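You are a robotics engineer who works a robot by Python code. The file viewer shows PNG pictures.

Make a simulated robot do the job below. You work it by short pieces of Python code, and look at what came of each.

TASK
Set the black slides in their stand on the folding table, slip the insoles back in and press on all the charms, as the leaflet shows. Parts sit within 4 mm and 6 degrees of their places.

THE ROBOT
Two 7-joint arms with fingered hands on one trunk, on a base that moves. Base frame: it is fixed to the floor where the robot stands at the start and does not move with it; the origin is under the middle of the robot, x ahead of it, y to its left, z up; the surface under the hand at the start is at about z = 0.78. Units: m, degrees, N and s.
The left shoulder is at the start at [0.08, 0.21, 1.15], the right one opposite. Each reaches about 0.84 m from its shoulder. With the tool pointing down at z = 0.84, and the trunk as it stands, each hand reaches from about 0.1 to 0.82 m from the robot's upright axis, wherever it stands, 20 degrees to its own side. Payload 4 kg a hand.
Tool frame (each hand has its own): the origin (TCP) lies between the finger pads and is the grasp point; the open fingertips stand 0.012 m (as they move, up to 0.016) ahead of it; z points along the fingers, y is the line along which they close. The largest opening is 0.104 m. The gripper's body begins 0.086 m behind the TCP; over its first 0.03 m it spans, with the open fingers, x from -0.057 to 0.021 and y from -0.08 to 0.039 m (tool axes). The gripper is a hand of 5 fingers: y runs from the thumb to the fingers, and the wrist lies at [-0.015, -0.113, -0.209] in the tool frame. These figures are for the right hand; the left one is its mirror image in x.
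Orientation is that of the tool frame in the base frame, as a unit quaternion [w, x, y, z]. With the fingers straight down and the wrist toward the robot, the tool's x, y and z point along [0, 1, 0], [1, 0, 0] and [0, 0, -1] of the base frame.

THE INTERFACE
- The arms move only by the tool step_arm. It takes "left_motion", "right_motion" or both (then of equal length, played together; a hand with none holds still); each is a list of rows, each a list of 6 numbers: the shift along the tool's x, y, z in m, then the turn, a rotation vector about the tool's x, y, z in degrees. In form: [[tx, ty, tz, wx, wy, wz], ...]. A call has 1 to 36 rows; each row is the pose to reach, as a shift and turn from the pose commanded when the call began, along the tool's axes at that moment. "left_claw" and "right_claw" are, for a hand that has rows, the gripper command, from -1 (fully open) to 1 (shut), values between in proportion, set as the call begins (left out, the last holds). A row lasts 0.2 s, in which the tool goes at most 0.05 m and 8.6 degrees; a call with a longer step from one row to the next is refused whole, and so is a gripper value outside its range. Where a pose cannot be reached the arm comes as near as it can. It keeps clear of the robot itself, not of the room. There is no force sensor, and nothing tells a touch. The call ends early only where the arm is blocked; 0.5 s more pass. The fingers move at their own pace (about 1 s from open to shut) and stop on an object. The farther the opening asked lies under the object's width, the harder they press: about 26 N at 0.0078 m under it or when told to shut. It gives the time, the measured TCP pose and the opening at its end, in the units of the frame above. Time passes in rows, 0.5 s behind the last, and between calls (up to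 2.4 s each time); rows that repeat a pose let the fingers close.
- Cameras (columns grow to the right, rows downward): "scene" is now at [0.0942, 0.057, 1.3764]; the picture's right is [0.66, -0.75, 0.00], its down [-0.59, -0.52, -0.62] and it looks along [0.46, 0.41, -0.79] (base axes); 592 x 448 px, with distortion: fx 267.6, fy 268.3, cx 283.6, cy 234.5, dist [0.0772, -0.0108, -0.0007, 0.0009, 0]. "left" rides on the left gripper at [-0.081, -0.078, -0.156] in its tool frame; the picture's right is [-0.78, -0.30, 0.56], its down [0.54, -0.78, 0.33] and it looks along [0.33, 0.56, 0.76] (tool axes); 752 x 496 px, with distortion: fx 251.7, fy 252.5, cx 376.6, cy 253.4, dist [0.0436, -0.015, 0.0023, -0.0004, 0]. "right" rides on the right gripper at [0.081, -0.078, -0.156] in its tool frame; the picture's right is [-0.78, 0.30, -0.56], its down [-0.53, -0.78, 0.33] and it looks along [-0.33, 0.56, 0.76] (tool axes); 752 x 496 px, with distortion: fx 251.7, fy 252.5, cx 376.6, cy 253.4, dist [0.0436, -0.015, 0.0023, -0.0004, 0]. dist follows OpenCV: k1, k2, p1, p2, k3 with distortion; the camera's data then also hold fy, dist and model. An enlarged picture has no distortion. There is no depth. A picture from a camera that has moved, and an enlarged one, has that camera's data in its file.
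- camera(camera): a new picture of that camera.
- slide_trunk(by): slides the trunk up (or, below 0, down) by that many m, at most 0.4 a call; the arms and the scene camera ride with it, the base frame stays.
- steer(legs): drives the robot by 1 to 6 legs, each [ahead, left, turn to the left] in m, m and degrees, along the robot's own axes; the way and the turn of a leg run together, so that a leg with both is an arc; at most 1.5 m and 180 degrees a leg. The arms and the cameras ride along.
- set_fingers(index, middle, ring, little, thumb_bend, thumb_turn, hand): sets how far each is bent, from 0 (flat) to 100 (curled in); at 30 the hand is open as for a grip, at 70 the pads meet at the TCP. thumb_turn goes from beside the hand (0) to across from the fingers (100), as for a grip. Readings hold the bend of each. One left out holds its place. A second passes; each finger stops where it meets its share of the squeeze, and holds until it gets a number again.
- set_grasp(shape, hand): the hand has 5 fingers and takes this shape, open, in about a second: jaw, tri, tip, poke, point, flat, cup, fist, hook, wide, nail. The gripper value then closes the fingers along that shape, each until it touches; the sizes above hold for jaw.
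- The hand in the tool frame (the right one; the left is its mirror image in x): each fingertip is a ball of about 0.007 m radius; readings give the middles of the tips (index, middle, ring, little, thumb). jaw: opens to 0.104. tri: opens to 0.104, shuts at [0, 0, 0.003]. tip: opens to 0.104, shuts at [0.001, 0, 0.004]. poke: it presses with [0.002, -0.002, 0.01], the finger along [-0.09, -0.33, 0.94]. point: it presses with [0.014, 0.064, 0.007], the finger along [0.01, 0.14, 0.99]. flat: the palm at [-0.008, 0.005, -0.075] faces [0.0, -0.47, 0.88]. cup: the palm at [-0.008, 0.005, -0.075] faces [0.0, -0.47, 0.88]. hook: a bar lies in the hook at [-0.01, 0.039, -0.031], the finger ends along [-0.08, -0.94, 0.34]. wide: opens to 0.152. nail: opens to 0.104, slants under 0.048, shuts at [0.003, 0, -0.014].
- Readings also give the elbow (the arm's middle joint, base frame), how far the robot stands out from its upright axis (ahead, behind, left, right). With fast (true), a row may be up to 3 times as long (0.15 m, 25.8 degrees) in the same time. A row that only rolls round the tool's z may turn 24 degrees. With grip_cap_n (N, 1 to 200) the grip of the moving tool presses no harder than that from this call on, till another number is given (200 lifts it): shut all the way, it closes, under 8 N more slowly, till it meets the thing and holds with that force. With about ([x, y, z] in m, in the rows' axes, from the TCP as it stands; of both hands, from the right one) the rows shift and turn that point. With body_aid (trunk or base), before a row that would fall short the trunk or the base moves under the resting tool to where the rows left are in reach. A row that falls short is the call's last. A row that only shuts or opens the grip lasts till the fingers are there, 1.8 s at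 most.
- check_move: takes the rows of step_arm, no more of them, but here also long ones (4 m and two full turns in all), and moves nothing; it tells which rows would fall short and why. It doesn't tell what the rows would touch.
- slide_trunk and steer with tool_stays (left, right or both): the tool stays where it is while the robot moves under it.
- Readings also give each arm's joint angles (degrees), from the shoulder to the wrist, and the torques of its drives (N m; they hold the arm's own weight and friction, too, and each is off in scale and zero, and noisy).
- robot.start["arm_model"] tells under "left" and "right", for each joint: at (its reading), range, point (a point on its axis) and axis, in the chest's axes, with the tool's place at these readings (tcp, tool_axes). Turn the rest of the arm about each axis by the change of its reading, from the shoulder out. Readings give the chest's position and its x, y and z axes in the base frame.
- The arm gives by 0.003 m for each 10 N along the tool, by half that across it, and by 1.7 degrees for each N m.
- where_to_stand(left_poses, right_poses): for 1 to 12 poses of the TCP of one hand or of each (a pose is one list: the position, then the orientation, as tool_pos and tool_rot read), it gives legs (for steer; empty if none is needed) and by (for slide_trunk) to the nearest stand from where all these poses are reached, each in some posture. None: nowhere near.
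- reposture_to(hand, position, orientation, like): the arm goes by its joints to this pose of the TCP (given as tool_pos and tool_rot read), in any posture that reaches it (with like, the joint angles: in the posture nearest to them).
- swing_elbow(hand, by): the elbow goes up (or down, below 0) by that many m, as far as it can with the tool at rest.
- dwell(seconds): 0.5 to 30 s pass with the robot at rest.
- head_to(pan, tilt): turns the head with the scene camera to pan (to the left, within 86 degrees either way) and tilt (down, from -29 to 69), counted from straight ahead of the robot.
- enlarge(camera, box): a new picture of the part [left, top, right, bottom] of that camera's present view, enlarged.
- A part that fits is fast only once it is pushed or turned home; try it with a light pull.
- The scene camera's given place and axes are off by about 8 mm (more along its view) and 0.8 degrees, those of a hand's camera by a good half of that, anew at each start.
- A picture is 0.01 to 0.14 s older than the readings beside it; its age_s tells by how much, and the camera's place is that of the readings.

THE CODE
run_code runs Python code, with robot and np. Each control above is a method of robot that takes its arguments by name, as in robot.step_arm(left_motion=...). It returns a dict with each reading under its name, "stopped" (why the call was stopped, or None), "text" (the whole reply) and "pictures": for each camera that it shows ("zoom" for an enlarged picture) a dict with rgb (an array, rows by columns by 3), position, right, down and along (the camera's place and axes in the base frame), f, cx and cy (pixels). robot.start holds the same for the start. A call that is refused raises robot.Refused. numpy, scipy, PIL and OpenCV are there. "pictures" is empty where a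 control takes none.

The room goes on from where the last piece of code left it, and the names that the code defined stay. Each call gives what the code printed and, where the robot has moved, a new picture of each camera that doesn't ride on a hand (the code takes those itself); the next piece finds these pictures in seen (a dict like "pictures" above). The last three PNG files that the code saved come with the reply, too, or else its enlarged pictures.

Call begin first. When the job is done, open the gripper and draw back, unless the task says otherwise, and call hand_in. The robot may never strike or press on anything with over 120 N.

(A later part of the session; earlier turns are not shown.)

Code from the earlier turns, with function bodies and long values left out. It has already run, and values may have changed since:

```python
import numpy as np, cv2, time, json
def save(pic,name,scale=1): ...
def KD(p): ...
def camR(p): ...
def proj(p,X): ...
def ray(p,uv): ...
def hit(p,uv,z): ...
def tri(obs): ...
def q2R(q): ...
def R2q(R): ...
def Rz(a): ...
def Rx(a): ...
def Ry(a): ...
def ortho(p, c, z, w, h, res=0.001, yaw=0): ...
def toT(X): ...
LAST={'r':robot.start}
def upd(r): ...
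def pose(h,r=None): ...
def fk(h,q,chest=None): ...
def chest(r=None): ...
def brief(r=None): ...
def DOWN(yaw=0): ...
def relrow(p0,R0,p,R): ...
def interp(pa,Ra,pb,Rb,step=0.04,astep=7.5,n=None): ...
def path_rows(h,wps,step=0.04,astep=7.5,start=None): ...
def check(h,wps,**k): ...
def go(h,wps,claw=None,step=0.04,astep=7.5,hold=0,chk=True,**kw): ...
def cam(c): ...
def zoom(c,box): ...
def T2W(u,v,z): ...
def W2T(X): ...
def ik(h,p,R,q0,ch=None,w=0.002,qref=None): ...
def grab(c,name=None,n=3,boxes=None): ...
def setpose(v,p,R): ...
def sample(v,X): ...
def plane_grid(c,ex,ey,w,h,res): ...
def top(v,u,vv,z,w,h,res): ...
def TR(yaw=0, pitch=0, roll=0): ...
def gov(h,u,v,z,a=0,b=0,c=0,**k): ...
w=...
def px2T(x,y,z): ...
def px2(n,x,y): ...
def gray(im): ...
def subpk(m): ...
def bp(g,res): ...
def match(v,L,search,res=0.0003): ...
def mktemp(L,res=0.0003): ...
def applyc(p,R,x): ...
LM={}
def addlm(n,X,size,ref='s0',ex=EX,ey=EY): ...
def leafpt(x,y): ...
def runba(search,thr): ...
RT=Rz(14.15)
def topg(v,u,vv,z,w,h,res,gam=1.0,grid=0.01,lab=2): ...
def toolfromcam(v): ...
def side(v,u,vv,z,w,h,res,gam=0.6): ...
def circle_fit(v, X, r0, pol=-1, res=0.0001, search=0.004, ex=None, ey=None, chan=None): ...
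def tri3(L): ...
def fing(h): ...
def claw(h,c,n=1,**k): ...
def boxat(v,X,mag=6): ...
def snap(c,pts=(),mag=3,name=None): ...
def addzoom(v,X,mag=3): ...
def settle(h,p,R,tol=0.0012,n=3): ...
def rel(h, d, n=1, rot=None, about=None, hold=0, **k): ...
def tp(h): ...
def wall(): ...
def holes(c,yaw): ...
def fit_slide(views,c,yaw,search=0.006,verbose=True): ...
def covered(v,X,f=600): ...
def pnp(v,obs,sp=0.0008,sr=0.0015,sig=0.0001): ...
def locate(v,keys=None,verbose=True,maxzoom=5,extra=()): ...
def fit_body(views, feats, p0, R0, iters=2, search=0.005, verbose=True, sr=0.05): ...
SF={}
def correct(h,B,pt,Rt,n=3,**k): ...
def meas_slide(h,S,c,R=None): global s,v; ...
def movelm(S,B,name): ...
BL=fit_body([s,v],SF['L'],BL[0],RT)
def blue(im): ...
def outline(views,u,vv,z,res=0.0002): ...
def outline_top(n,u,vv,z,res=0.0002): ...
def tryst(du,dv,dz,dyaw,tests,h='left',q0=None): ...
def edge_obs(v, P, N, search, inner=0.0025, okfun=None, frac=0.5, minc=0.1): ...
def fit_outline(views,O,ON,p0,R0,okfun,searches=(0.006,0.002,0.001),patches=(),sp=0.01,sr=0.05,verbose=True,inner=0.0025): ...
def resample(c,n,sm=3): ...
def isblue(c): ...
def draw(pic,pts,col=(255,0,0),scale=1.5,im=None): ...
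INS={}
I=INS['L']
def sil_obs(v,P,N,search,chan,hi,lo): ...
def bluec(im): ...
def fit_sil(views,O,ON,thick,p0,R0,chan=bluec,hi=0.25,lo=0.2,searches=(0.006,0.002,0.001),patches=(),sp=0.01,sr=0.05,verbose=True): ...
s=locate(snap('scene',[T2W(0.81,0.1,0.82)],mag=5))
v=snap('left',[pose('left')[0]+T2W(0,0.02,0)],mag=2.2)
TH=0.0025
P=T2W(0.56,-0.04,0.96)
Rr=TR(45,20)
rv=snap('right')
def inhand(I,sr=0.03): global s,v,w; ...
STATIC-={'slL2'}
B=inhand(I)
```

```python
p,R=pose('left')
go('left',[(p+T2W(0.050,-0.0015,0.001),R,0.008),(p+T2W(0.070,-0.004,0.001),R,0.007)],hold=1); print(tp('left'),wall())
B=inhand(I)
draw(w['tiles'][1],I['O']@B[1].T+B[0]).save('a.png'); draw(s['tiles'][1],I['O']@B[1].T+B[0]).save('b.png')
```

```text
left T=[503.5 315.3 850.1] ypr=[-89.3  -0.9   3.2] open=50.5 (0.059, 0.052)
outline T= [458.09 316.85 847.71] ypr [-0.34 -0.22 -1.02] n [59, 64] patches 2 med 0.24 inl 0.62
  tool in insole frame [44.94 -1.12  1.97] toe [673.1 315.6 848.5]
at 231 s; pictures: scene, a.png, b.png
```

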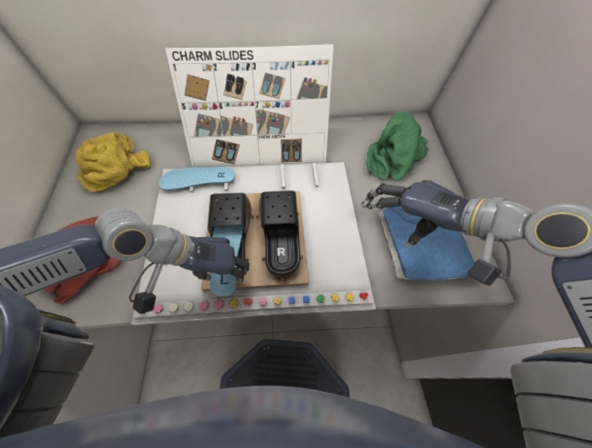

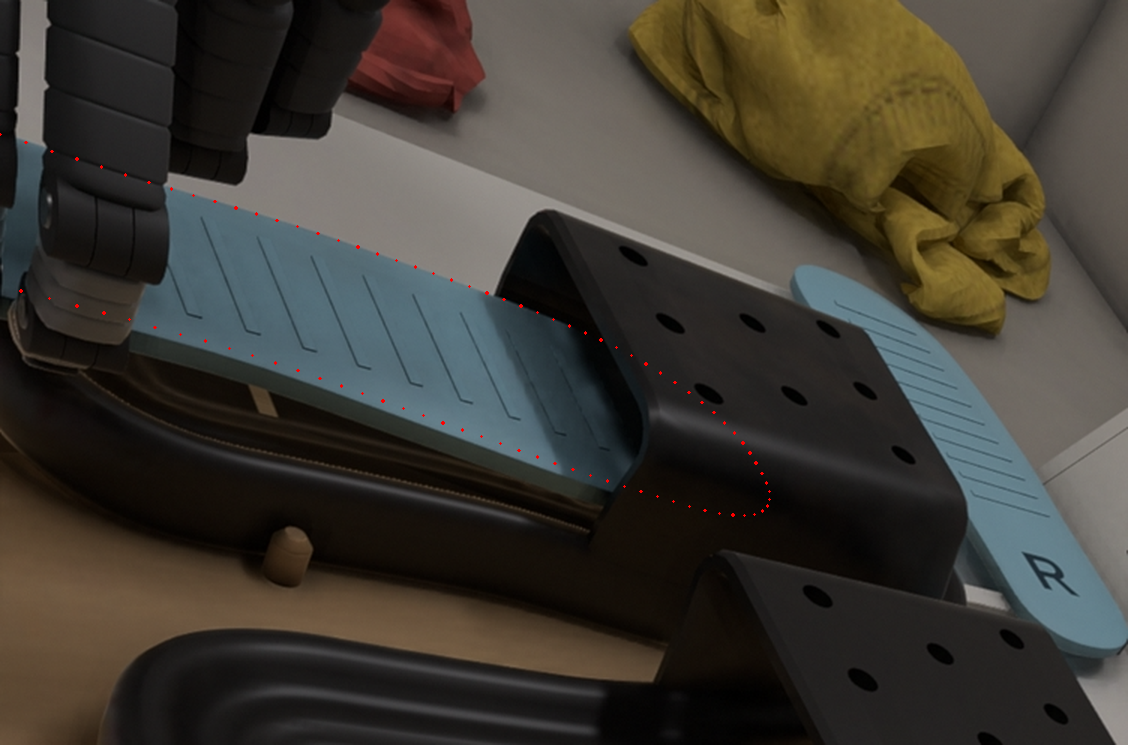

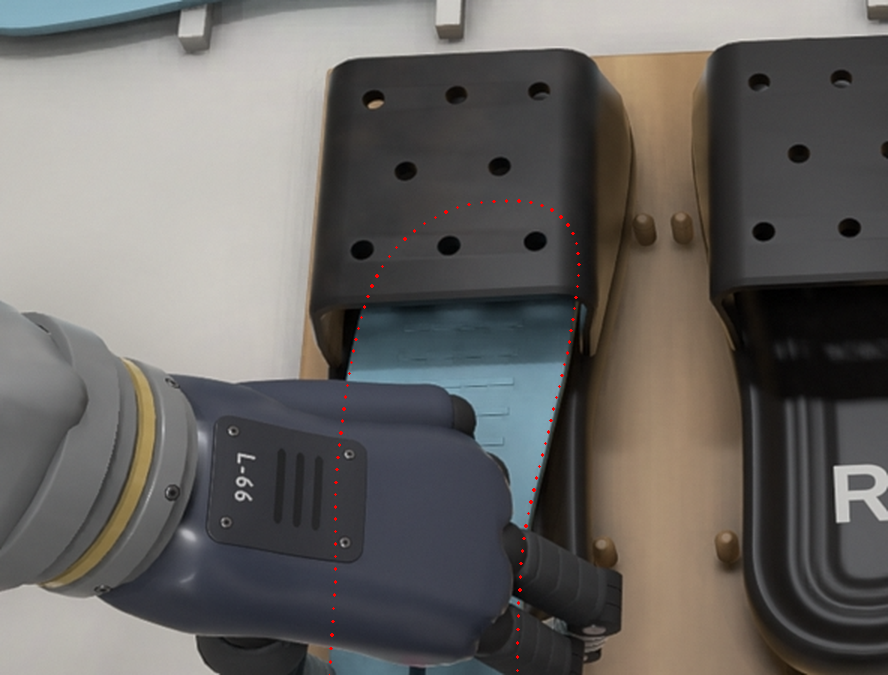

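```python
p,R=pose('left')
go('left',[(p+T2W(0.020,0.0,0.0),R,0.007),(p+T2W(0.0605,-0.003,-0.001),R,0.007)],hold=1); print(tp('left'),wall())
B=inhand(I)
addzoom(s,BL[0],5); addzoom(w,BL[0],4); fit_body([s,w],SF['L'][:8],BL[0],RT,sr=0.003)
draw(w['tiles'][0],I['O']@B[1].T+B[0]).save('a.png'); draw(s['tiles'][0],I['O']@B[1].T+B[0]).save('b.png'); draw(v['tiles'][0],I['O']@B[1].T+B[0]).save('c.png')
```

```text
left T=[562.7 313.2 850.5] ypr=[-89.3  -0.9   3.1] open=50.5 (0.068, 0.052)
outline T= [519.4  315.87 847.2 ] ypr [-0.94 -0.47 -1.28] n [31, 39] patches 2 med 0.17 inl 0.66
  tool in insole frame [43.75 -2.47  2.41] toe [734.4 312.3 849. ]
body T= [669.31 309.71 876.22] ypr [ 0.04 -0.01 -0.06] ['s3', 's4', 's7', 'r0', 'r1', 'r2', 'r3', 'r4', 'r5', 'r6', 'r7'] emax 0.21
at 233 s; pictures: scene, a.png, b.png, c.png
```

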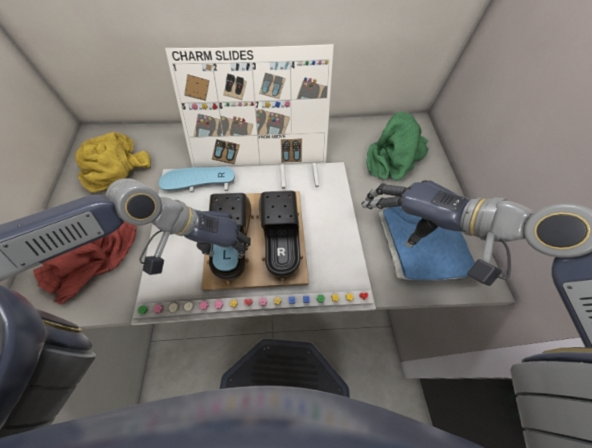

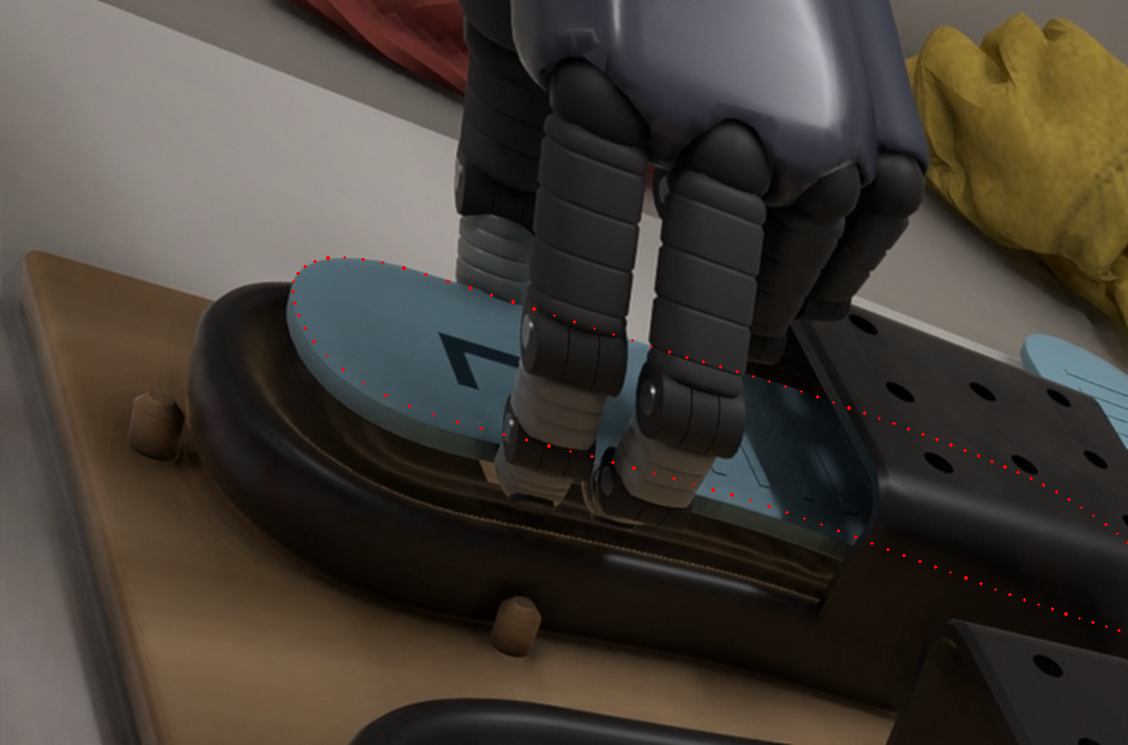

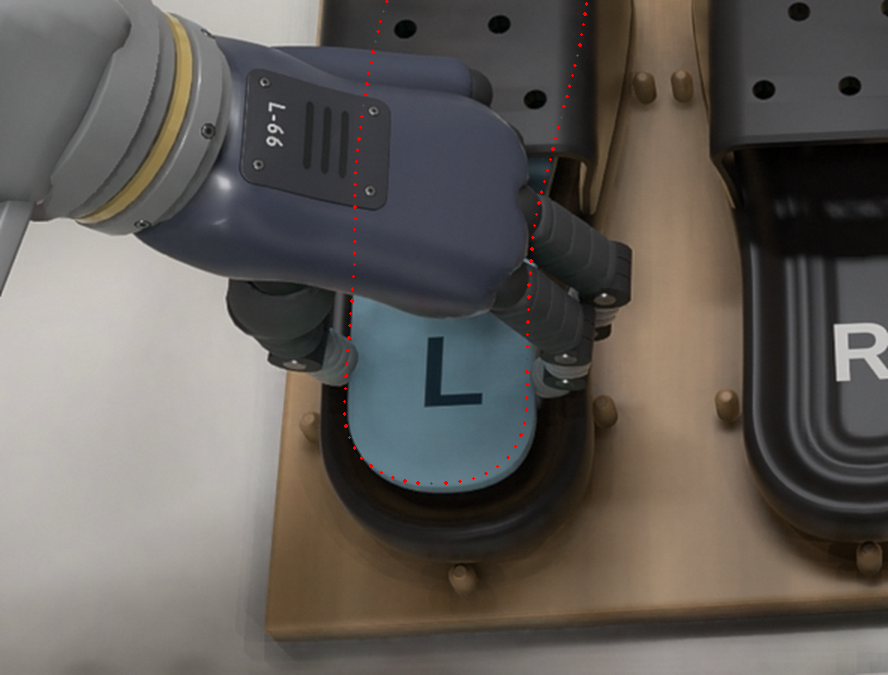

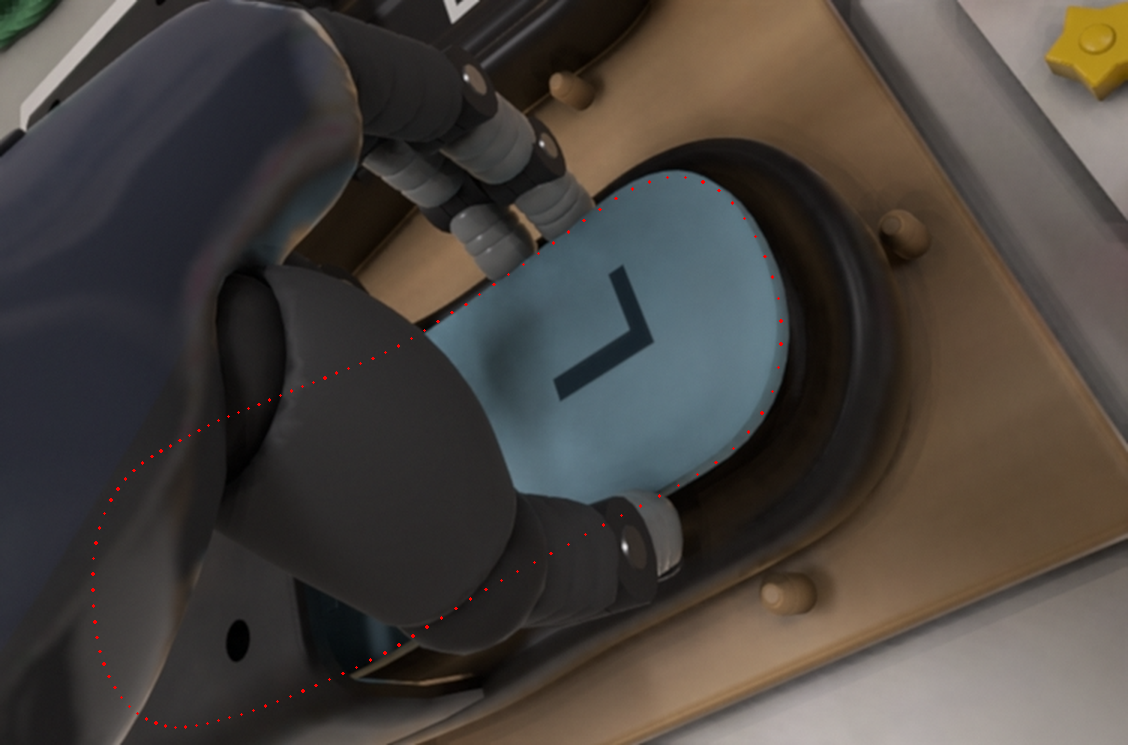

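```python
rel('left',[0.0003,-0.0008,-0.007],n=4,rot=[0,2.5,0.3],hold=1); print(tp('left'))
B=inhand(I)
save(w['tiles'][0],'a.png',1.5)
claw('left',-0.3,n=3); print(tp('left')); fing('left')
w=snap('right',[T2W(0.56,0.31,0.83)],mag=4); save(w['tiles'][0],'b.png',1.5)
rel('left',[-0.005,0,0.05],n=5); print(tp('left'))
v=snap('left',[T2W(0.56,0.31,0.83)],mag=2.5); save(v['tiles'][0],'c.png',1.5)
```

```text
left T=[563.3 311.6 843.8] ypr=[-89.3  -1.2   0.7] open=50.5
outline T= [518.93 315.1  842.41] ypr [-0.74  1.61 -0.72] n [37, 26] patches 0 med 0.37 inl 0.52
  tool in insole frame [44.34 -2.98  2.14] toe [733.8 312.3 836.4]
left T=[564.  316.6 843.2] ypr=[-89.6  -0.8   0.8] open=67.6
left tri 0.0676 [45.0, 43.0, 95.0, 96.0, 44.0, 99.0] [ -8.3  39.6   4.7   8.8  42.2   4.4  25.2  -7.1 -56.3  35.5  -8.  -61.7  -0.7 -42.5   3.4]
left T=[559.6 310.9 892. ] ypr=[-89.4  -1.2   0.7] open=69.0
at 238 s; pictures: scene, a.png, b.png, c.png
```

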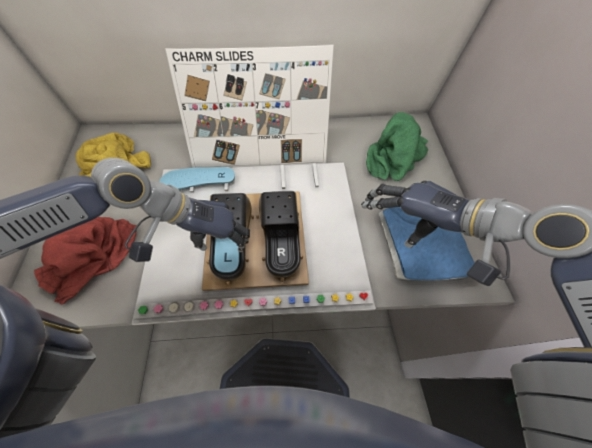

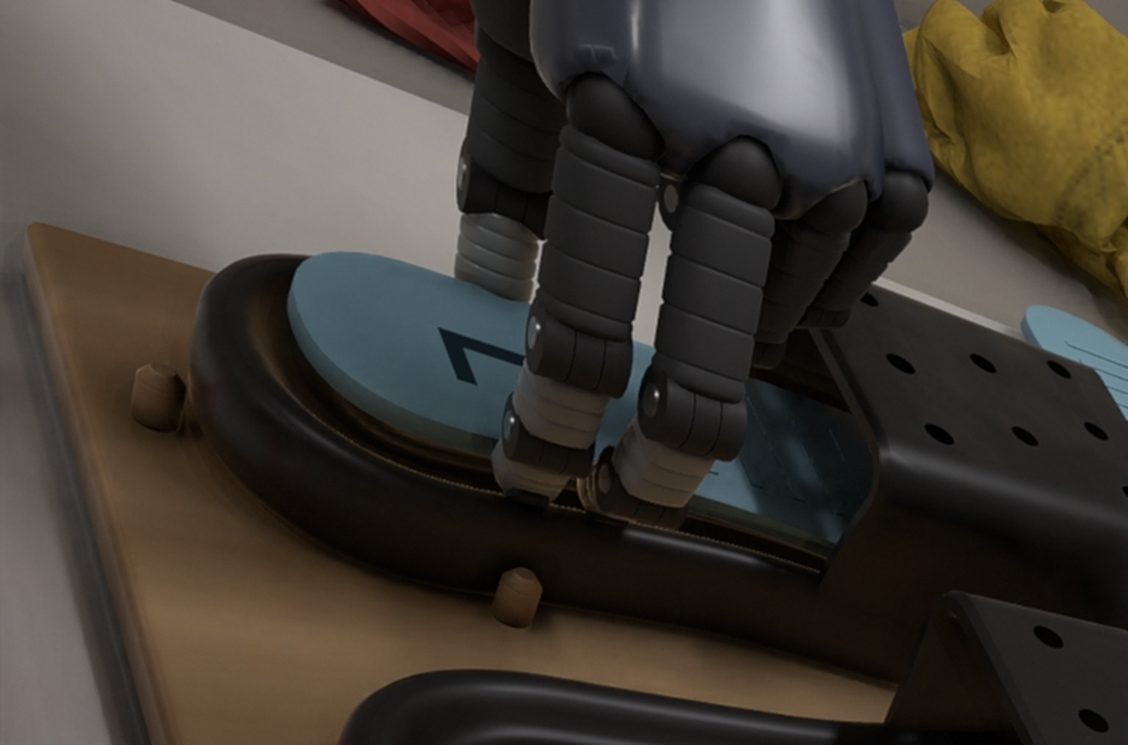

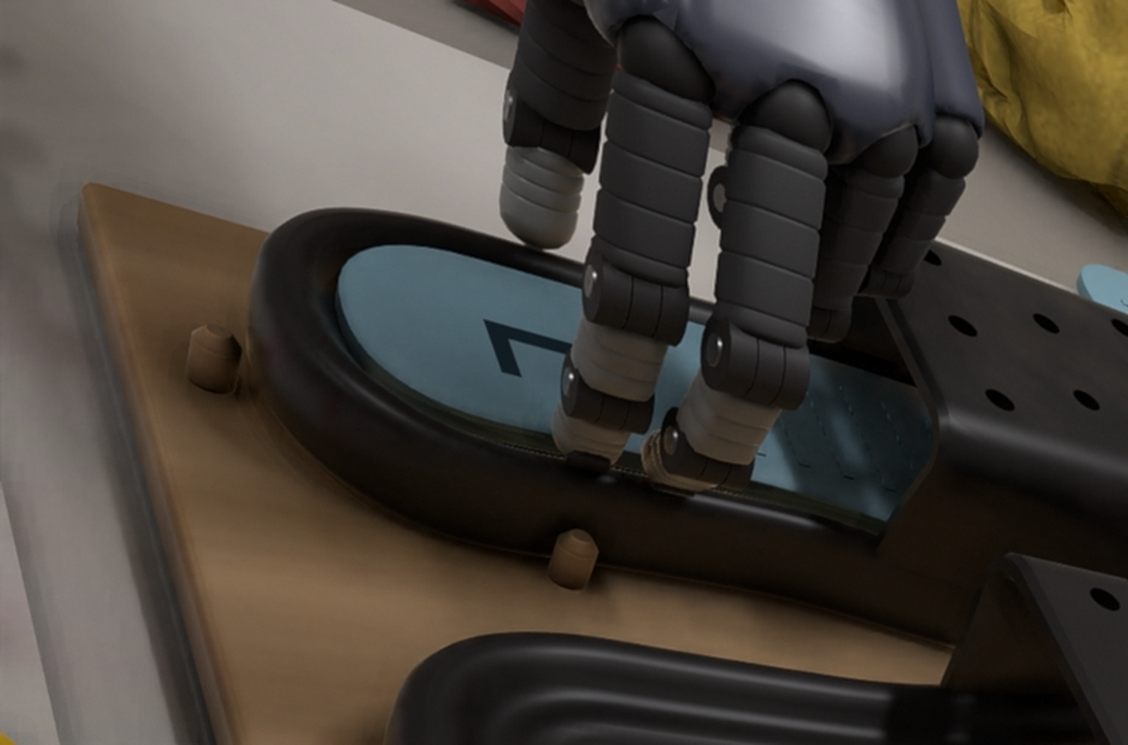

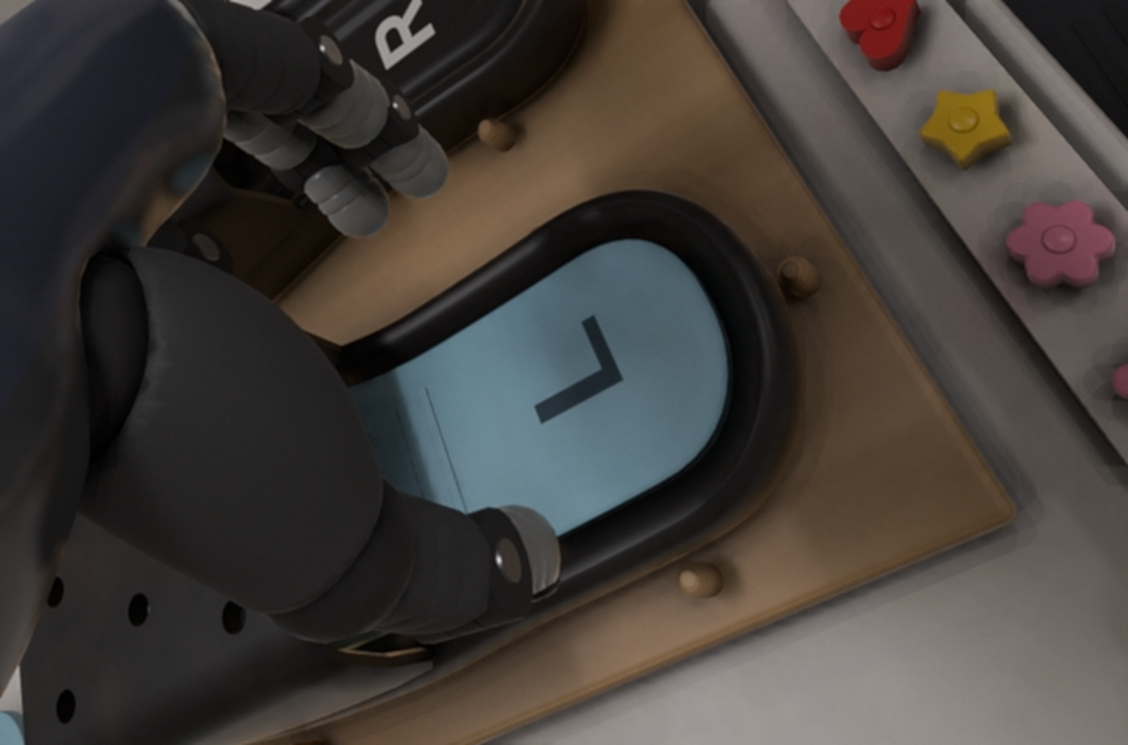

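```python
gov('left',0.62,0.45,0.95,-60,0,0,hold=1)
def meas_seated(S,B0,vs):
    Bs=fit_body(vs,SF[S][:8],B0[0],B0[1],sr=0.003)
    I=INS[S]; sg=1 if S=='L' else -1
    p0=Bs[0]+Bs[1]@[-0.1492,sg*0.0036,-0.0445]
    Bi=fit_sil(vs,I['O'],I['N'],0.0,p0,Bs[1],patches=I['patch'],sr=0.01,searches=(0.004,0.002,0.001))
    f=I['patch'][0]; L=dict(f[2]); L['X']=Bi[0]+Bi[1]@f[1]; L['ex']=Bi[1]@f[3]; L['ey']=Bi[1]@f[4]
    o=[(x['position'],m[2]) for x in vs for m in [match(x,L,0.004)] if m is not None and m[1]>0.65]
    print('insole in slide frame',(Bs[1].T@(Bi[0]-Bs[0])*1000).round(2),'letter',(Bs[1].T@(tri3(o)[0]-Bs[0])*1000).round(2) if len(o)>1 else None,len(o),'letter in insole',(f[1]*1000).round(2))
    return Bs,Bi
pts=[T2W(0.56,0.31,0.83),T2W(0.68,0.31,0.86)]
s=locate(snap('scene',pts,mag=5)); w=locate(snap('right',pts,mag=4)); v=locate(snap('left',pts,mag=3))
BL,BiL=meas_seated('L',BL,[s,w,v])
save(np.hstack([topg(x,0.625,0.31,0.8317,0.13,0.28,0.0003,0.7) for x in (s,v,w)]),'a.png')
```

```text
!! left stopped None err mm [-4.3  0.8  0.7]
locate scene 20 ['slR2', 'inR'] dp [-0.16  0.57  1.15] dr [-0.03  0.04  0.05] emax 0.45
locate right 18 ['slR2', 'inR'] dp [0.12 0.61 0.03] dr [-0.02  0.02 -0.09] emax 0.16
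locate left 18 ['slR2', 'inR'] dp [-0.5  -0.03  0.06] dr [ 0.06  0.09 -0.05] emax 0.24
body T= [669.43 309.31 876.37] ypr [-0.06  0.05 -0.09] ['s3', 's4', 's5', 's6', 's7', 'r0', 'r1', 'r2', 'r3', 'r4', 'r5', 'r6', 'r7', 'l0', 'l1', 'l2', 'l3', 'l4', 'l5', 'l6', 'l7'] emax 0.17
outline T= [518.18 312.84 832.56] ypr [-0.05 -0.21  1.31] n [46, 61, 39] patches 0 med 0.14 inl 0.81
insole in slide frame [-151.22    3.42  -43.95] letter [-111.87    0.59  -43.46] 3 letter in insole [37.34 -5.26  0.13]
at 240 s; pictures: scene, a.png
```

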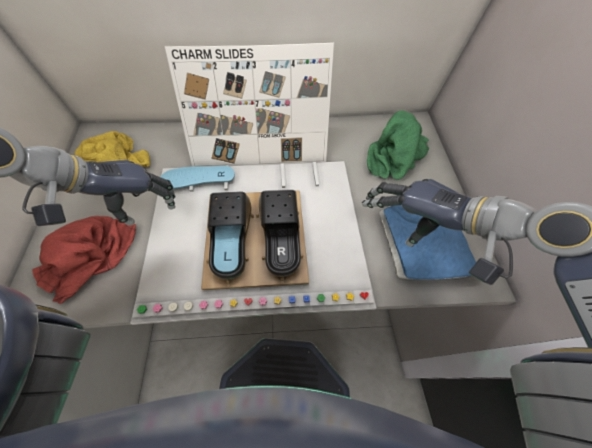

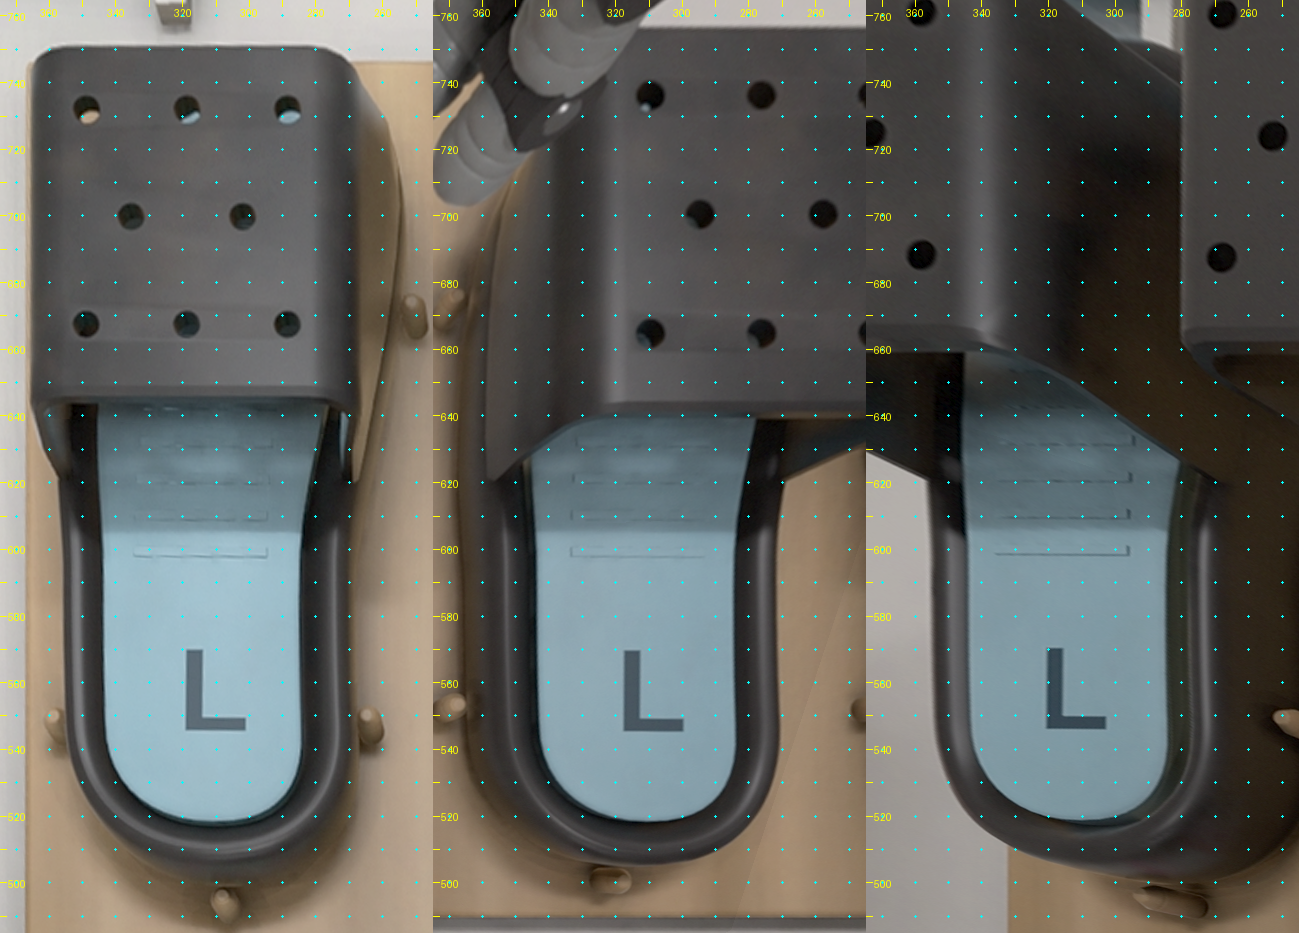

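```python
I=INS['R']; STATIC-={'inR'}
claw('left',-0.45); fing('left')
gR=I['p']+I['R']@[0.048,0,0]; print(W2T(gR))
go('left',[(T2W(0.78,0.37,0.94),TR(1.3),0.03),(gR+[0,0,0.07],TR(1.3),0.02)],hold=1); print(tp('left'),wall())
def onrail(I):
    global v
    v=snap('left',[I['p']+I['R']@[0.04,0,0]],mag=2.5)
    B=fit_sil([v],I['O'],I['N'],TH,I['p'],I['R'],patches=I['patch'],sr=0.0005,sp=0.002)
    p,R=toolfromcam(v); t=B[1].T@(p-B[0]); print('tool in insole frame',t*1000)
    im=draw(v['tiles'][0],I['O']@B[1].T+B[0]); draw(v['tiles'][0],np.array(LAST['r']['left_fingertips'])@R.T+p,(0,255,0),im=im).save('a.png')
    return t
t=onrail(I)
```

```text
left tri 0.0764 [41.0, 41.0, 95.0, 96.0, 41.0, 99.0] [ -8.9  46.5   3.9   8.8  45.3   4.2  25.2  -7.1 -56.3  35.5  -8.  -61.7   0.6 -46.3   2.9]
[0.837  0.3533 0.8098]
!! left stopped None err mm [ 3.1 -0.1  0.5]
left T=[839.9 352.5 880.3] ypr=[ 1.2 -0.  -0.3] open=76.4 (0.138, 0.053)
outline T= [839.85 306.24 809.55] ypr [91.14 -0.02  0.01] n [87] patches 1 med 0.13 inl 0.91
tool in insole frame [45.7954 -0.9946 70.6179]
at 244 s; pictures: scene, a.png
```

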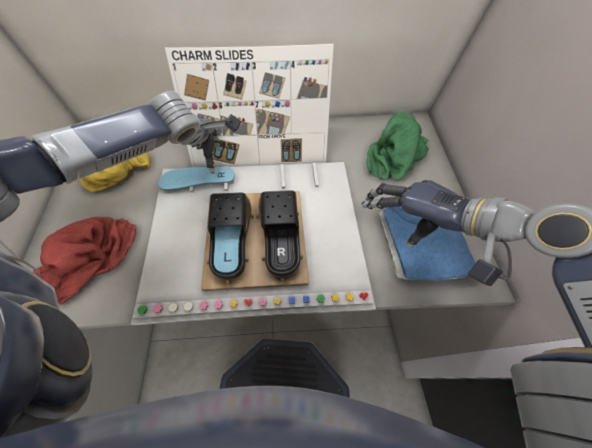

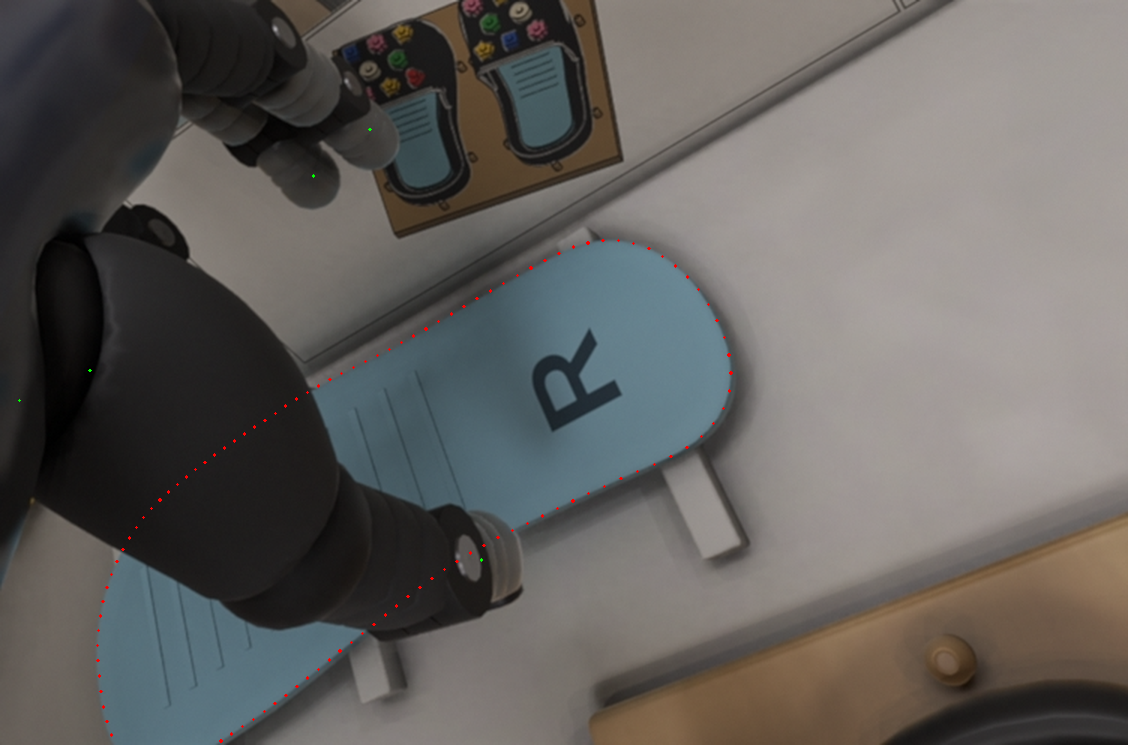

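```python
claw('left',-0.30); fing('left')
rel('left',[-0.003,0.0015,-0.052],n=6,hold=1); print(tp('left'))
t=onrail(I)
w=snap('right',[T2W(0.86,0.35,0.82)],mag=6); save(w['tiles'][0],'b.png',1.5)
```

```text
left tri 0.0672 [44.0, 44.0, 95.0, 97.0, 44.0, 99.0] [ -8.6  40.6   4.7   9.5  40.2   3.5  25.2  -7.1 -56.3  35.5  -8.  -61.7  -0.1 -39.7   3.3]
left T=[835.8 352.6 827.5] ypr=[ 1.2 -0.  -0.3] open=68.7
outline T= [840.52 306.26 806.99] ypr [91.32 -0.44  0.01] n [69] patches 1 med 0.19 inl 0.91
tool in insole frame [46.1531  3.7247 20.1686]
at 246 s; pictures: scene, a.png, b.png
```

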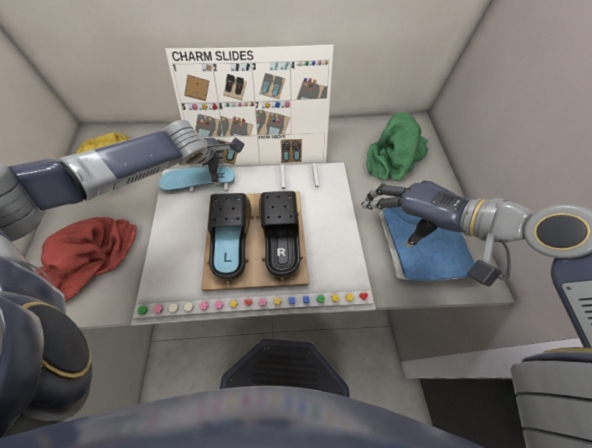

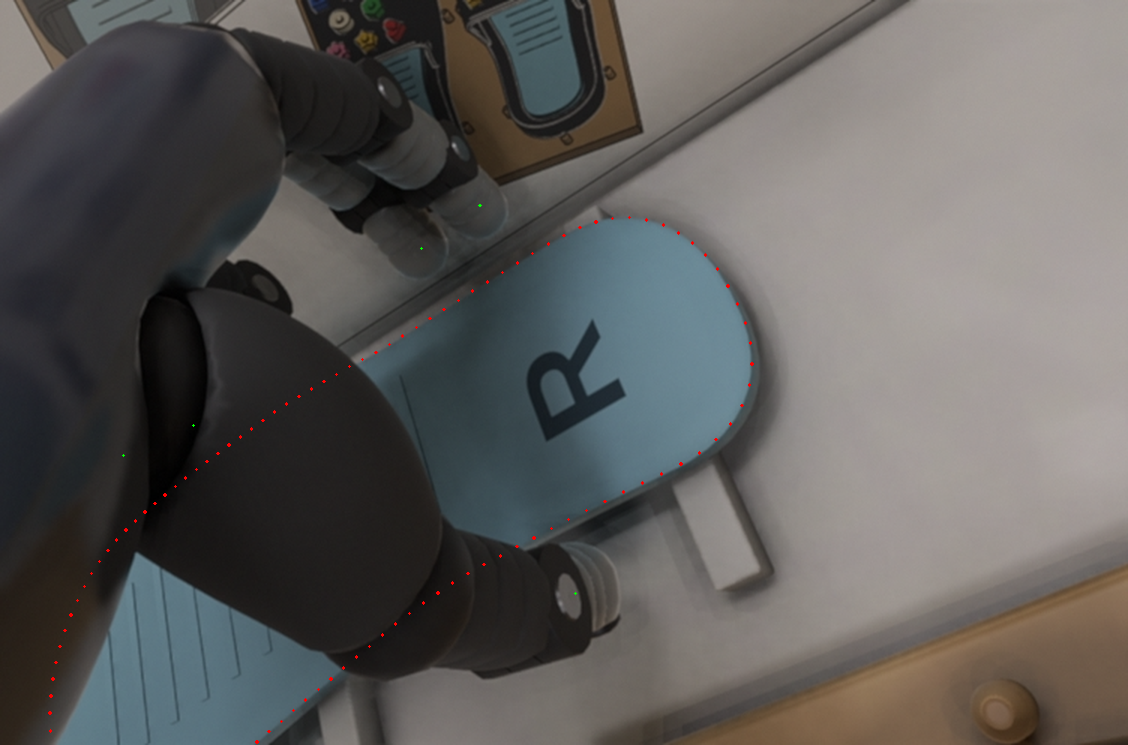

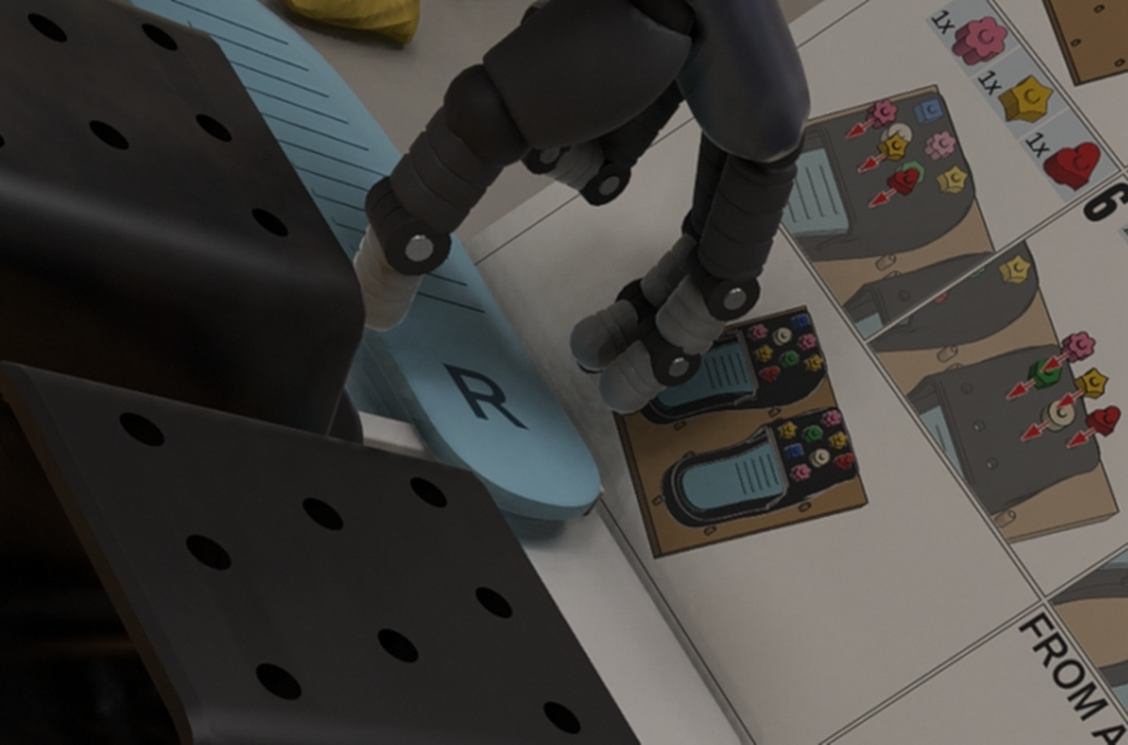

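```python
rel('left',[0.0008,0.0003,-0.0168],n=5,hold=1); print(tp('left')); fing('left')
t=onrail(I)
claw('left',1,grip_cap_n=20); print(tp('left')); fing('left')
rel('left',[-0.002,0,0.012],n=4,hold=1); print(tp('left')); fing('left')
v=snap('left',[pose('left')[0]],mag=2.2); save(v['tiles'][0],'b.png',1.5)
w=snap('right',[T2W(0.86,0.35,0.82)],mag=6); save(w['tiles'][0],'c.png',1.5)
```

```text
left T=[836.3 351.5 809.5] ypr=[ 1.3 -0.1 -0.5] open=68.7
left tri 0.0687 [44.0, 44.0, 95.0, 96.0, 44.0, 99.0] [ -8.5  41.    4.3   9.2  40.8   4.7  25.2  -7.1 -56.3  35.5  -8.  -61.7   0.5 -42.6   2.4]
outline T= [839.87 306.69 807.76] ypr [91.3  -0.03  0.02] n [63] patches 0 med 0.20 inl 0.76
tool in insole frame [45.7402  3.2074  1.5826]
left T=[836.2 351.8 809.6] ypr=[ 1.3 -0.  -0.3] open=54.2
left tri 0.0542 [50.0, 49.0, 96.0, 97.0, 49.0, 99.0] [ -8.4  32.7   3.9   9.5  34.1   3.6  24.6  -6.8 -56.5  35.9  -7.7 -63.3  -1.5 -37.2   3.3]
left T=[834.1 353.2 822.4] ypr=[ 1.3 -0.  -0.3] open=50.7
left tri 0.0507 [51.0, 50.0, 100.0, 100.0, 52.0, 100.0] [ -8.7  32.9   3.9   8.1  34.3   3.5  24.2  -4.3 -65.2  36.8  -5.1 -70.2  -0.3 -35.7   2.5]
at 250 s; pictures: scene, a.png, b.png, c.png
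```

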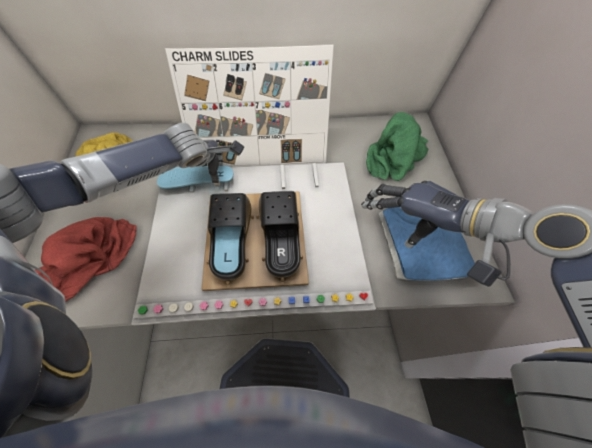

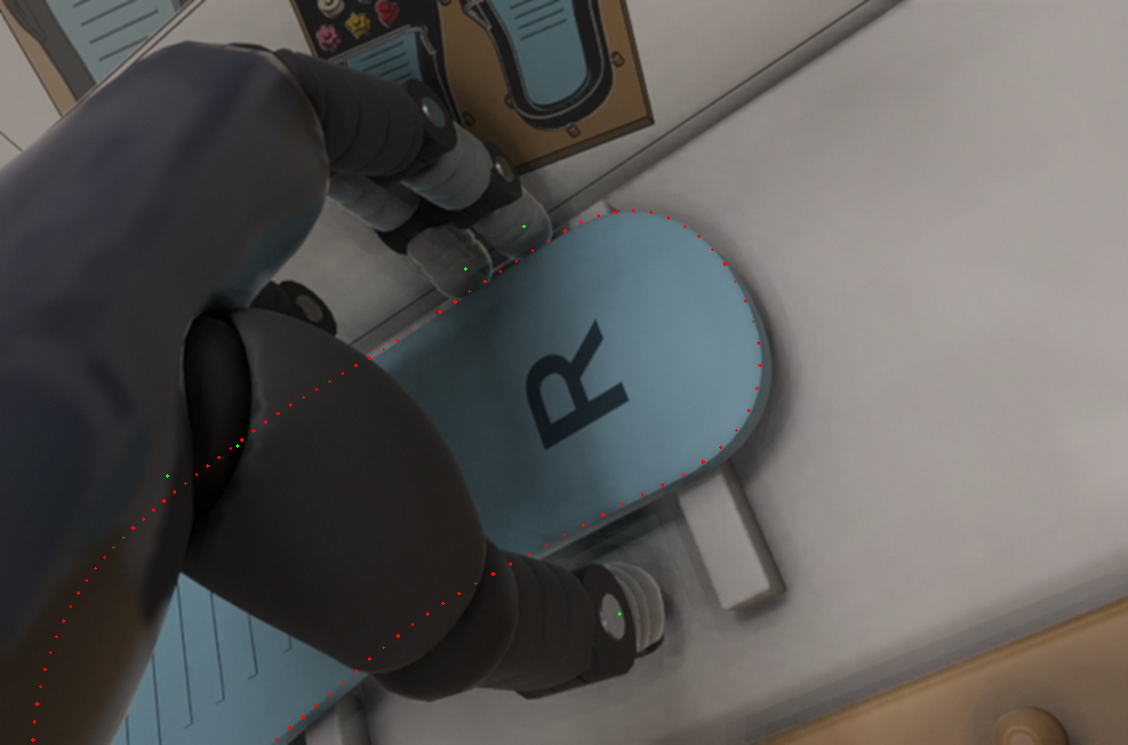

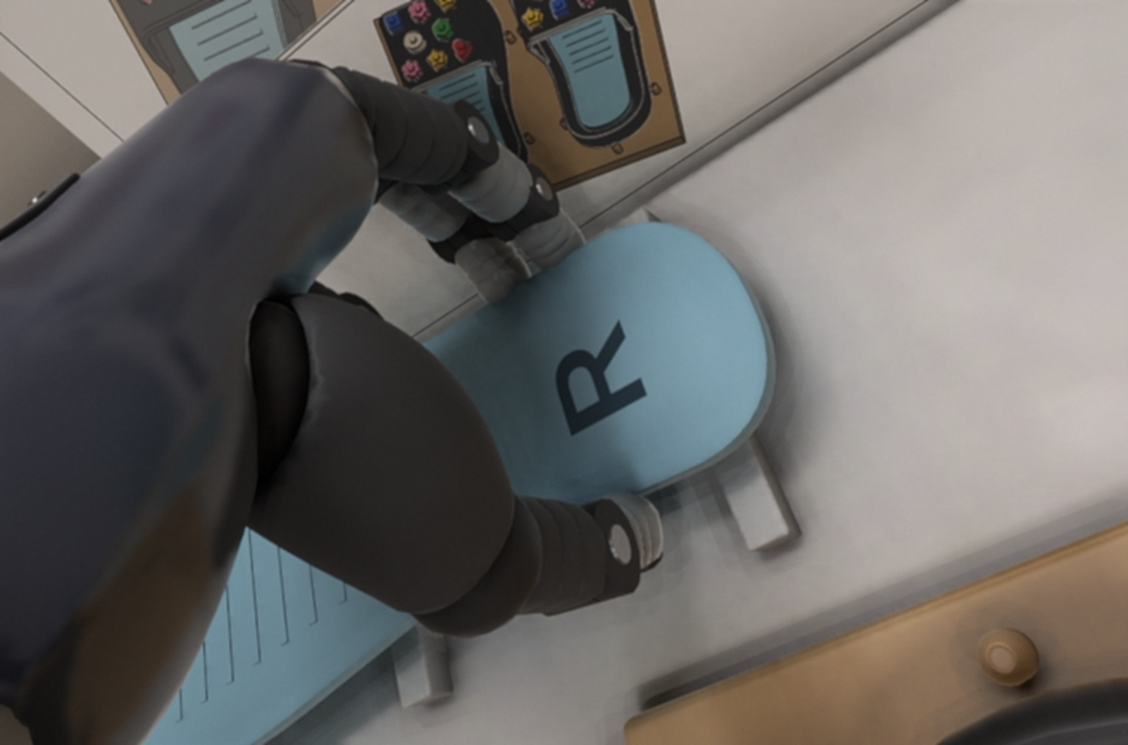

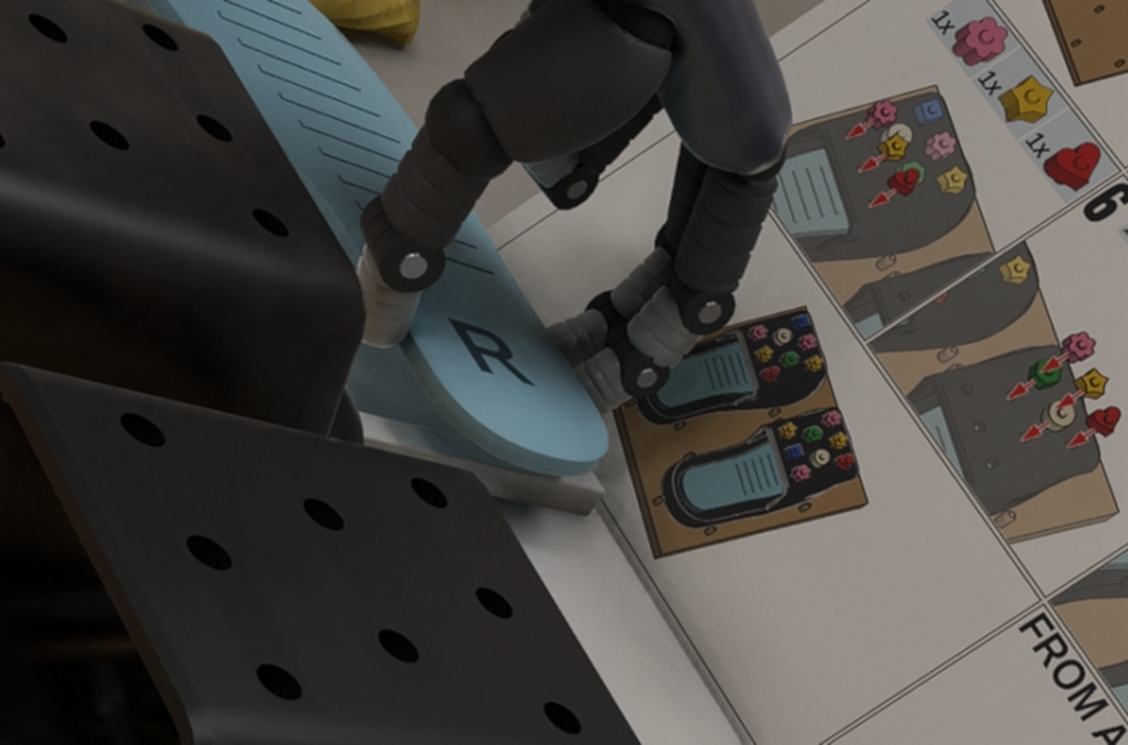

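```python
rel('left',[-0.003,0,0.11],n=9); print(tp('left'))
go('left',[(T2W(0.64,0.27,0.935),TR(-15),0.025),(T2W(0.50,0.18,0.935),TR(-85),0.025)],hold=1); print(tp('left'),wall())
go('left',[(T2W(0.432,0.169,0.895),TR(-90,0,0),0.02)],hold=1); print(tp('left'),wall())
STATIC-={'slR2'}
def addseat(S,Bi):
    f=INS[S]['patch'][0]; L=dict(f[2]); L['X']=Bi[0]+Bi[1]@f[1]; L['ex']=Bi[1]@f[3]; L['ey']=Bi[1]@f[4]
    o=[(x['position'],m[2]) for x in (s,w,v) for m in [match(x,L,0.004)] if m is not None and m[1]>0.65]
    return L
f=INS['L']['patch'][0]; L=dict(f[2]); L['X']=BL[0]+BL[1]@[-0.11187,0.00059,-0.04346]; L['ex']=BL[1]@f[3]; L['ey']=BL[1]@f[4]; LM['inL2']=L; STATIC|={'inL2'}
I['hp']=TR(0).T@T2W(0,-0.047,-0.001); I['hR']=TR(0).T@RT@Rz(90)@Ry(3)
B=inhand(I)
draw(w['tiles'][1],I['O']@B[1].T+B[0]).save('a.png'); draw(s['tiles'][1],I['O']@B[1].T+B[0]).save('b.png')
```

```text
left T=[832.1 352.  932.8] ypr=[ 1.3 -0.  -0.3] open=50.7
left T=[499.6 179.7 934.4] ypr=[-84.9  -0.   -0.1] open=50.3 (0.138, 0.054)
!! left stopped None err mm [-1.3  3.2 -2.5]
left T=[431.5 172.4 892.5] ypr=[-90.3  -0.1   0.1] open=50.3 (0.151, 0.053)
outline T= [385.62 173.53 889.94] ypr [-1.03  1.17  1.83] n [72, 31] patches 0 med 0.30 inl 0.58
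  tool in insole frame [46.2  -0.39  2.93] toe [600.5 169.7 885.6]
at 258 s; pictures: scene, a.png, b.png
```

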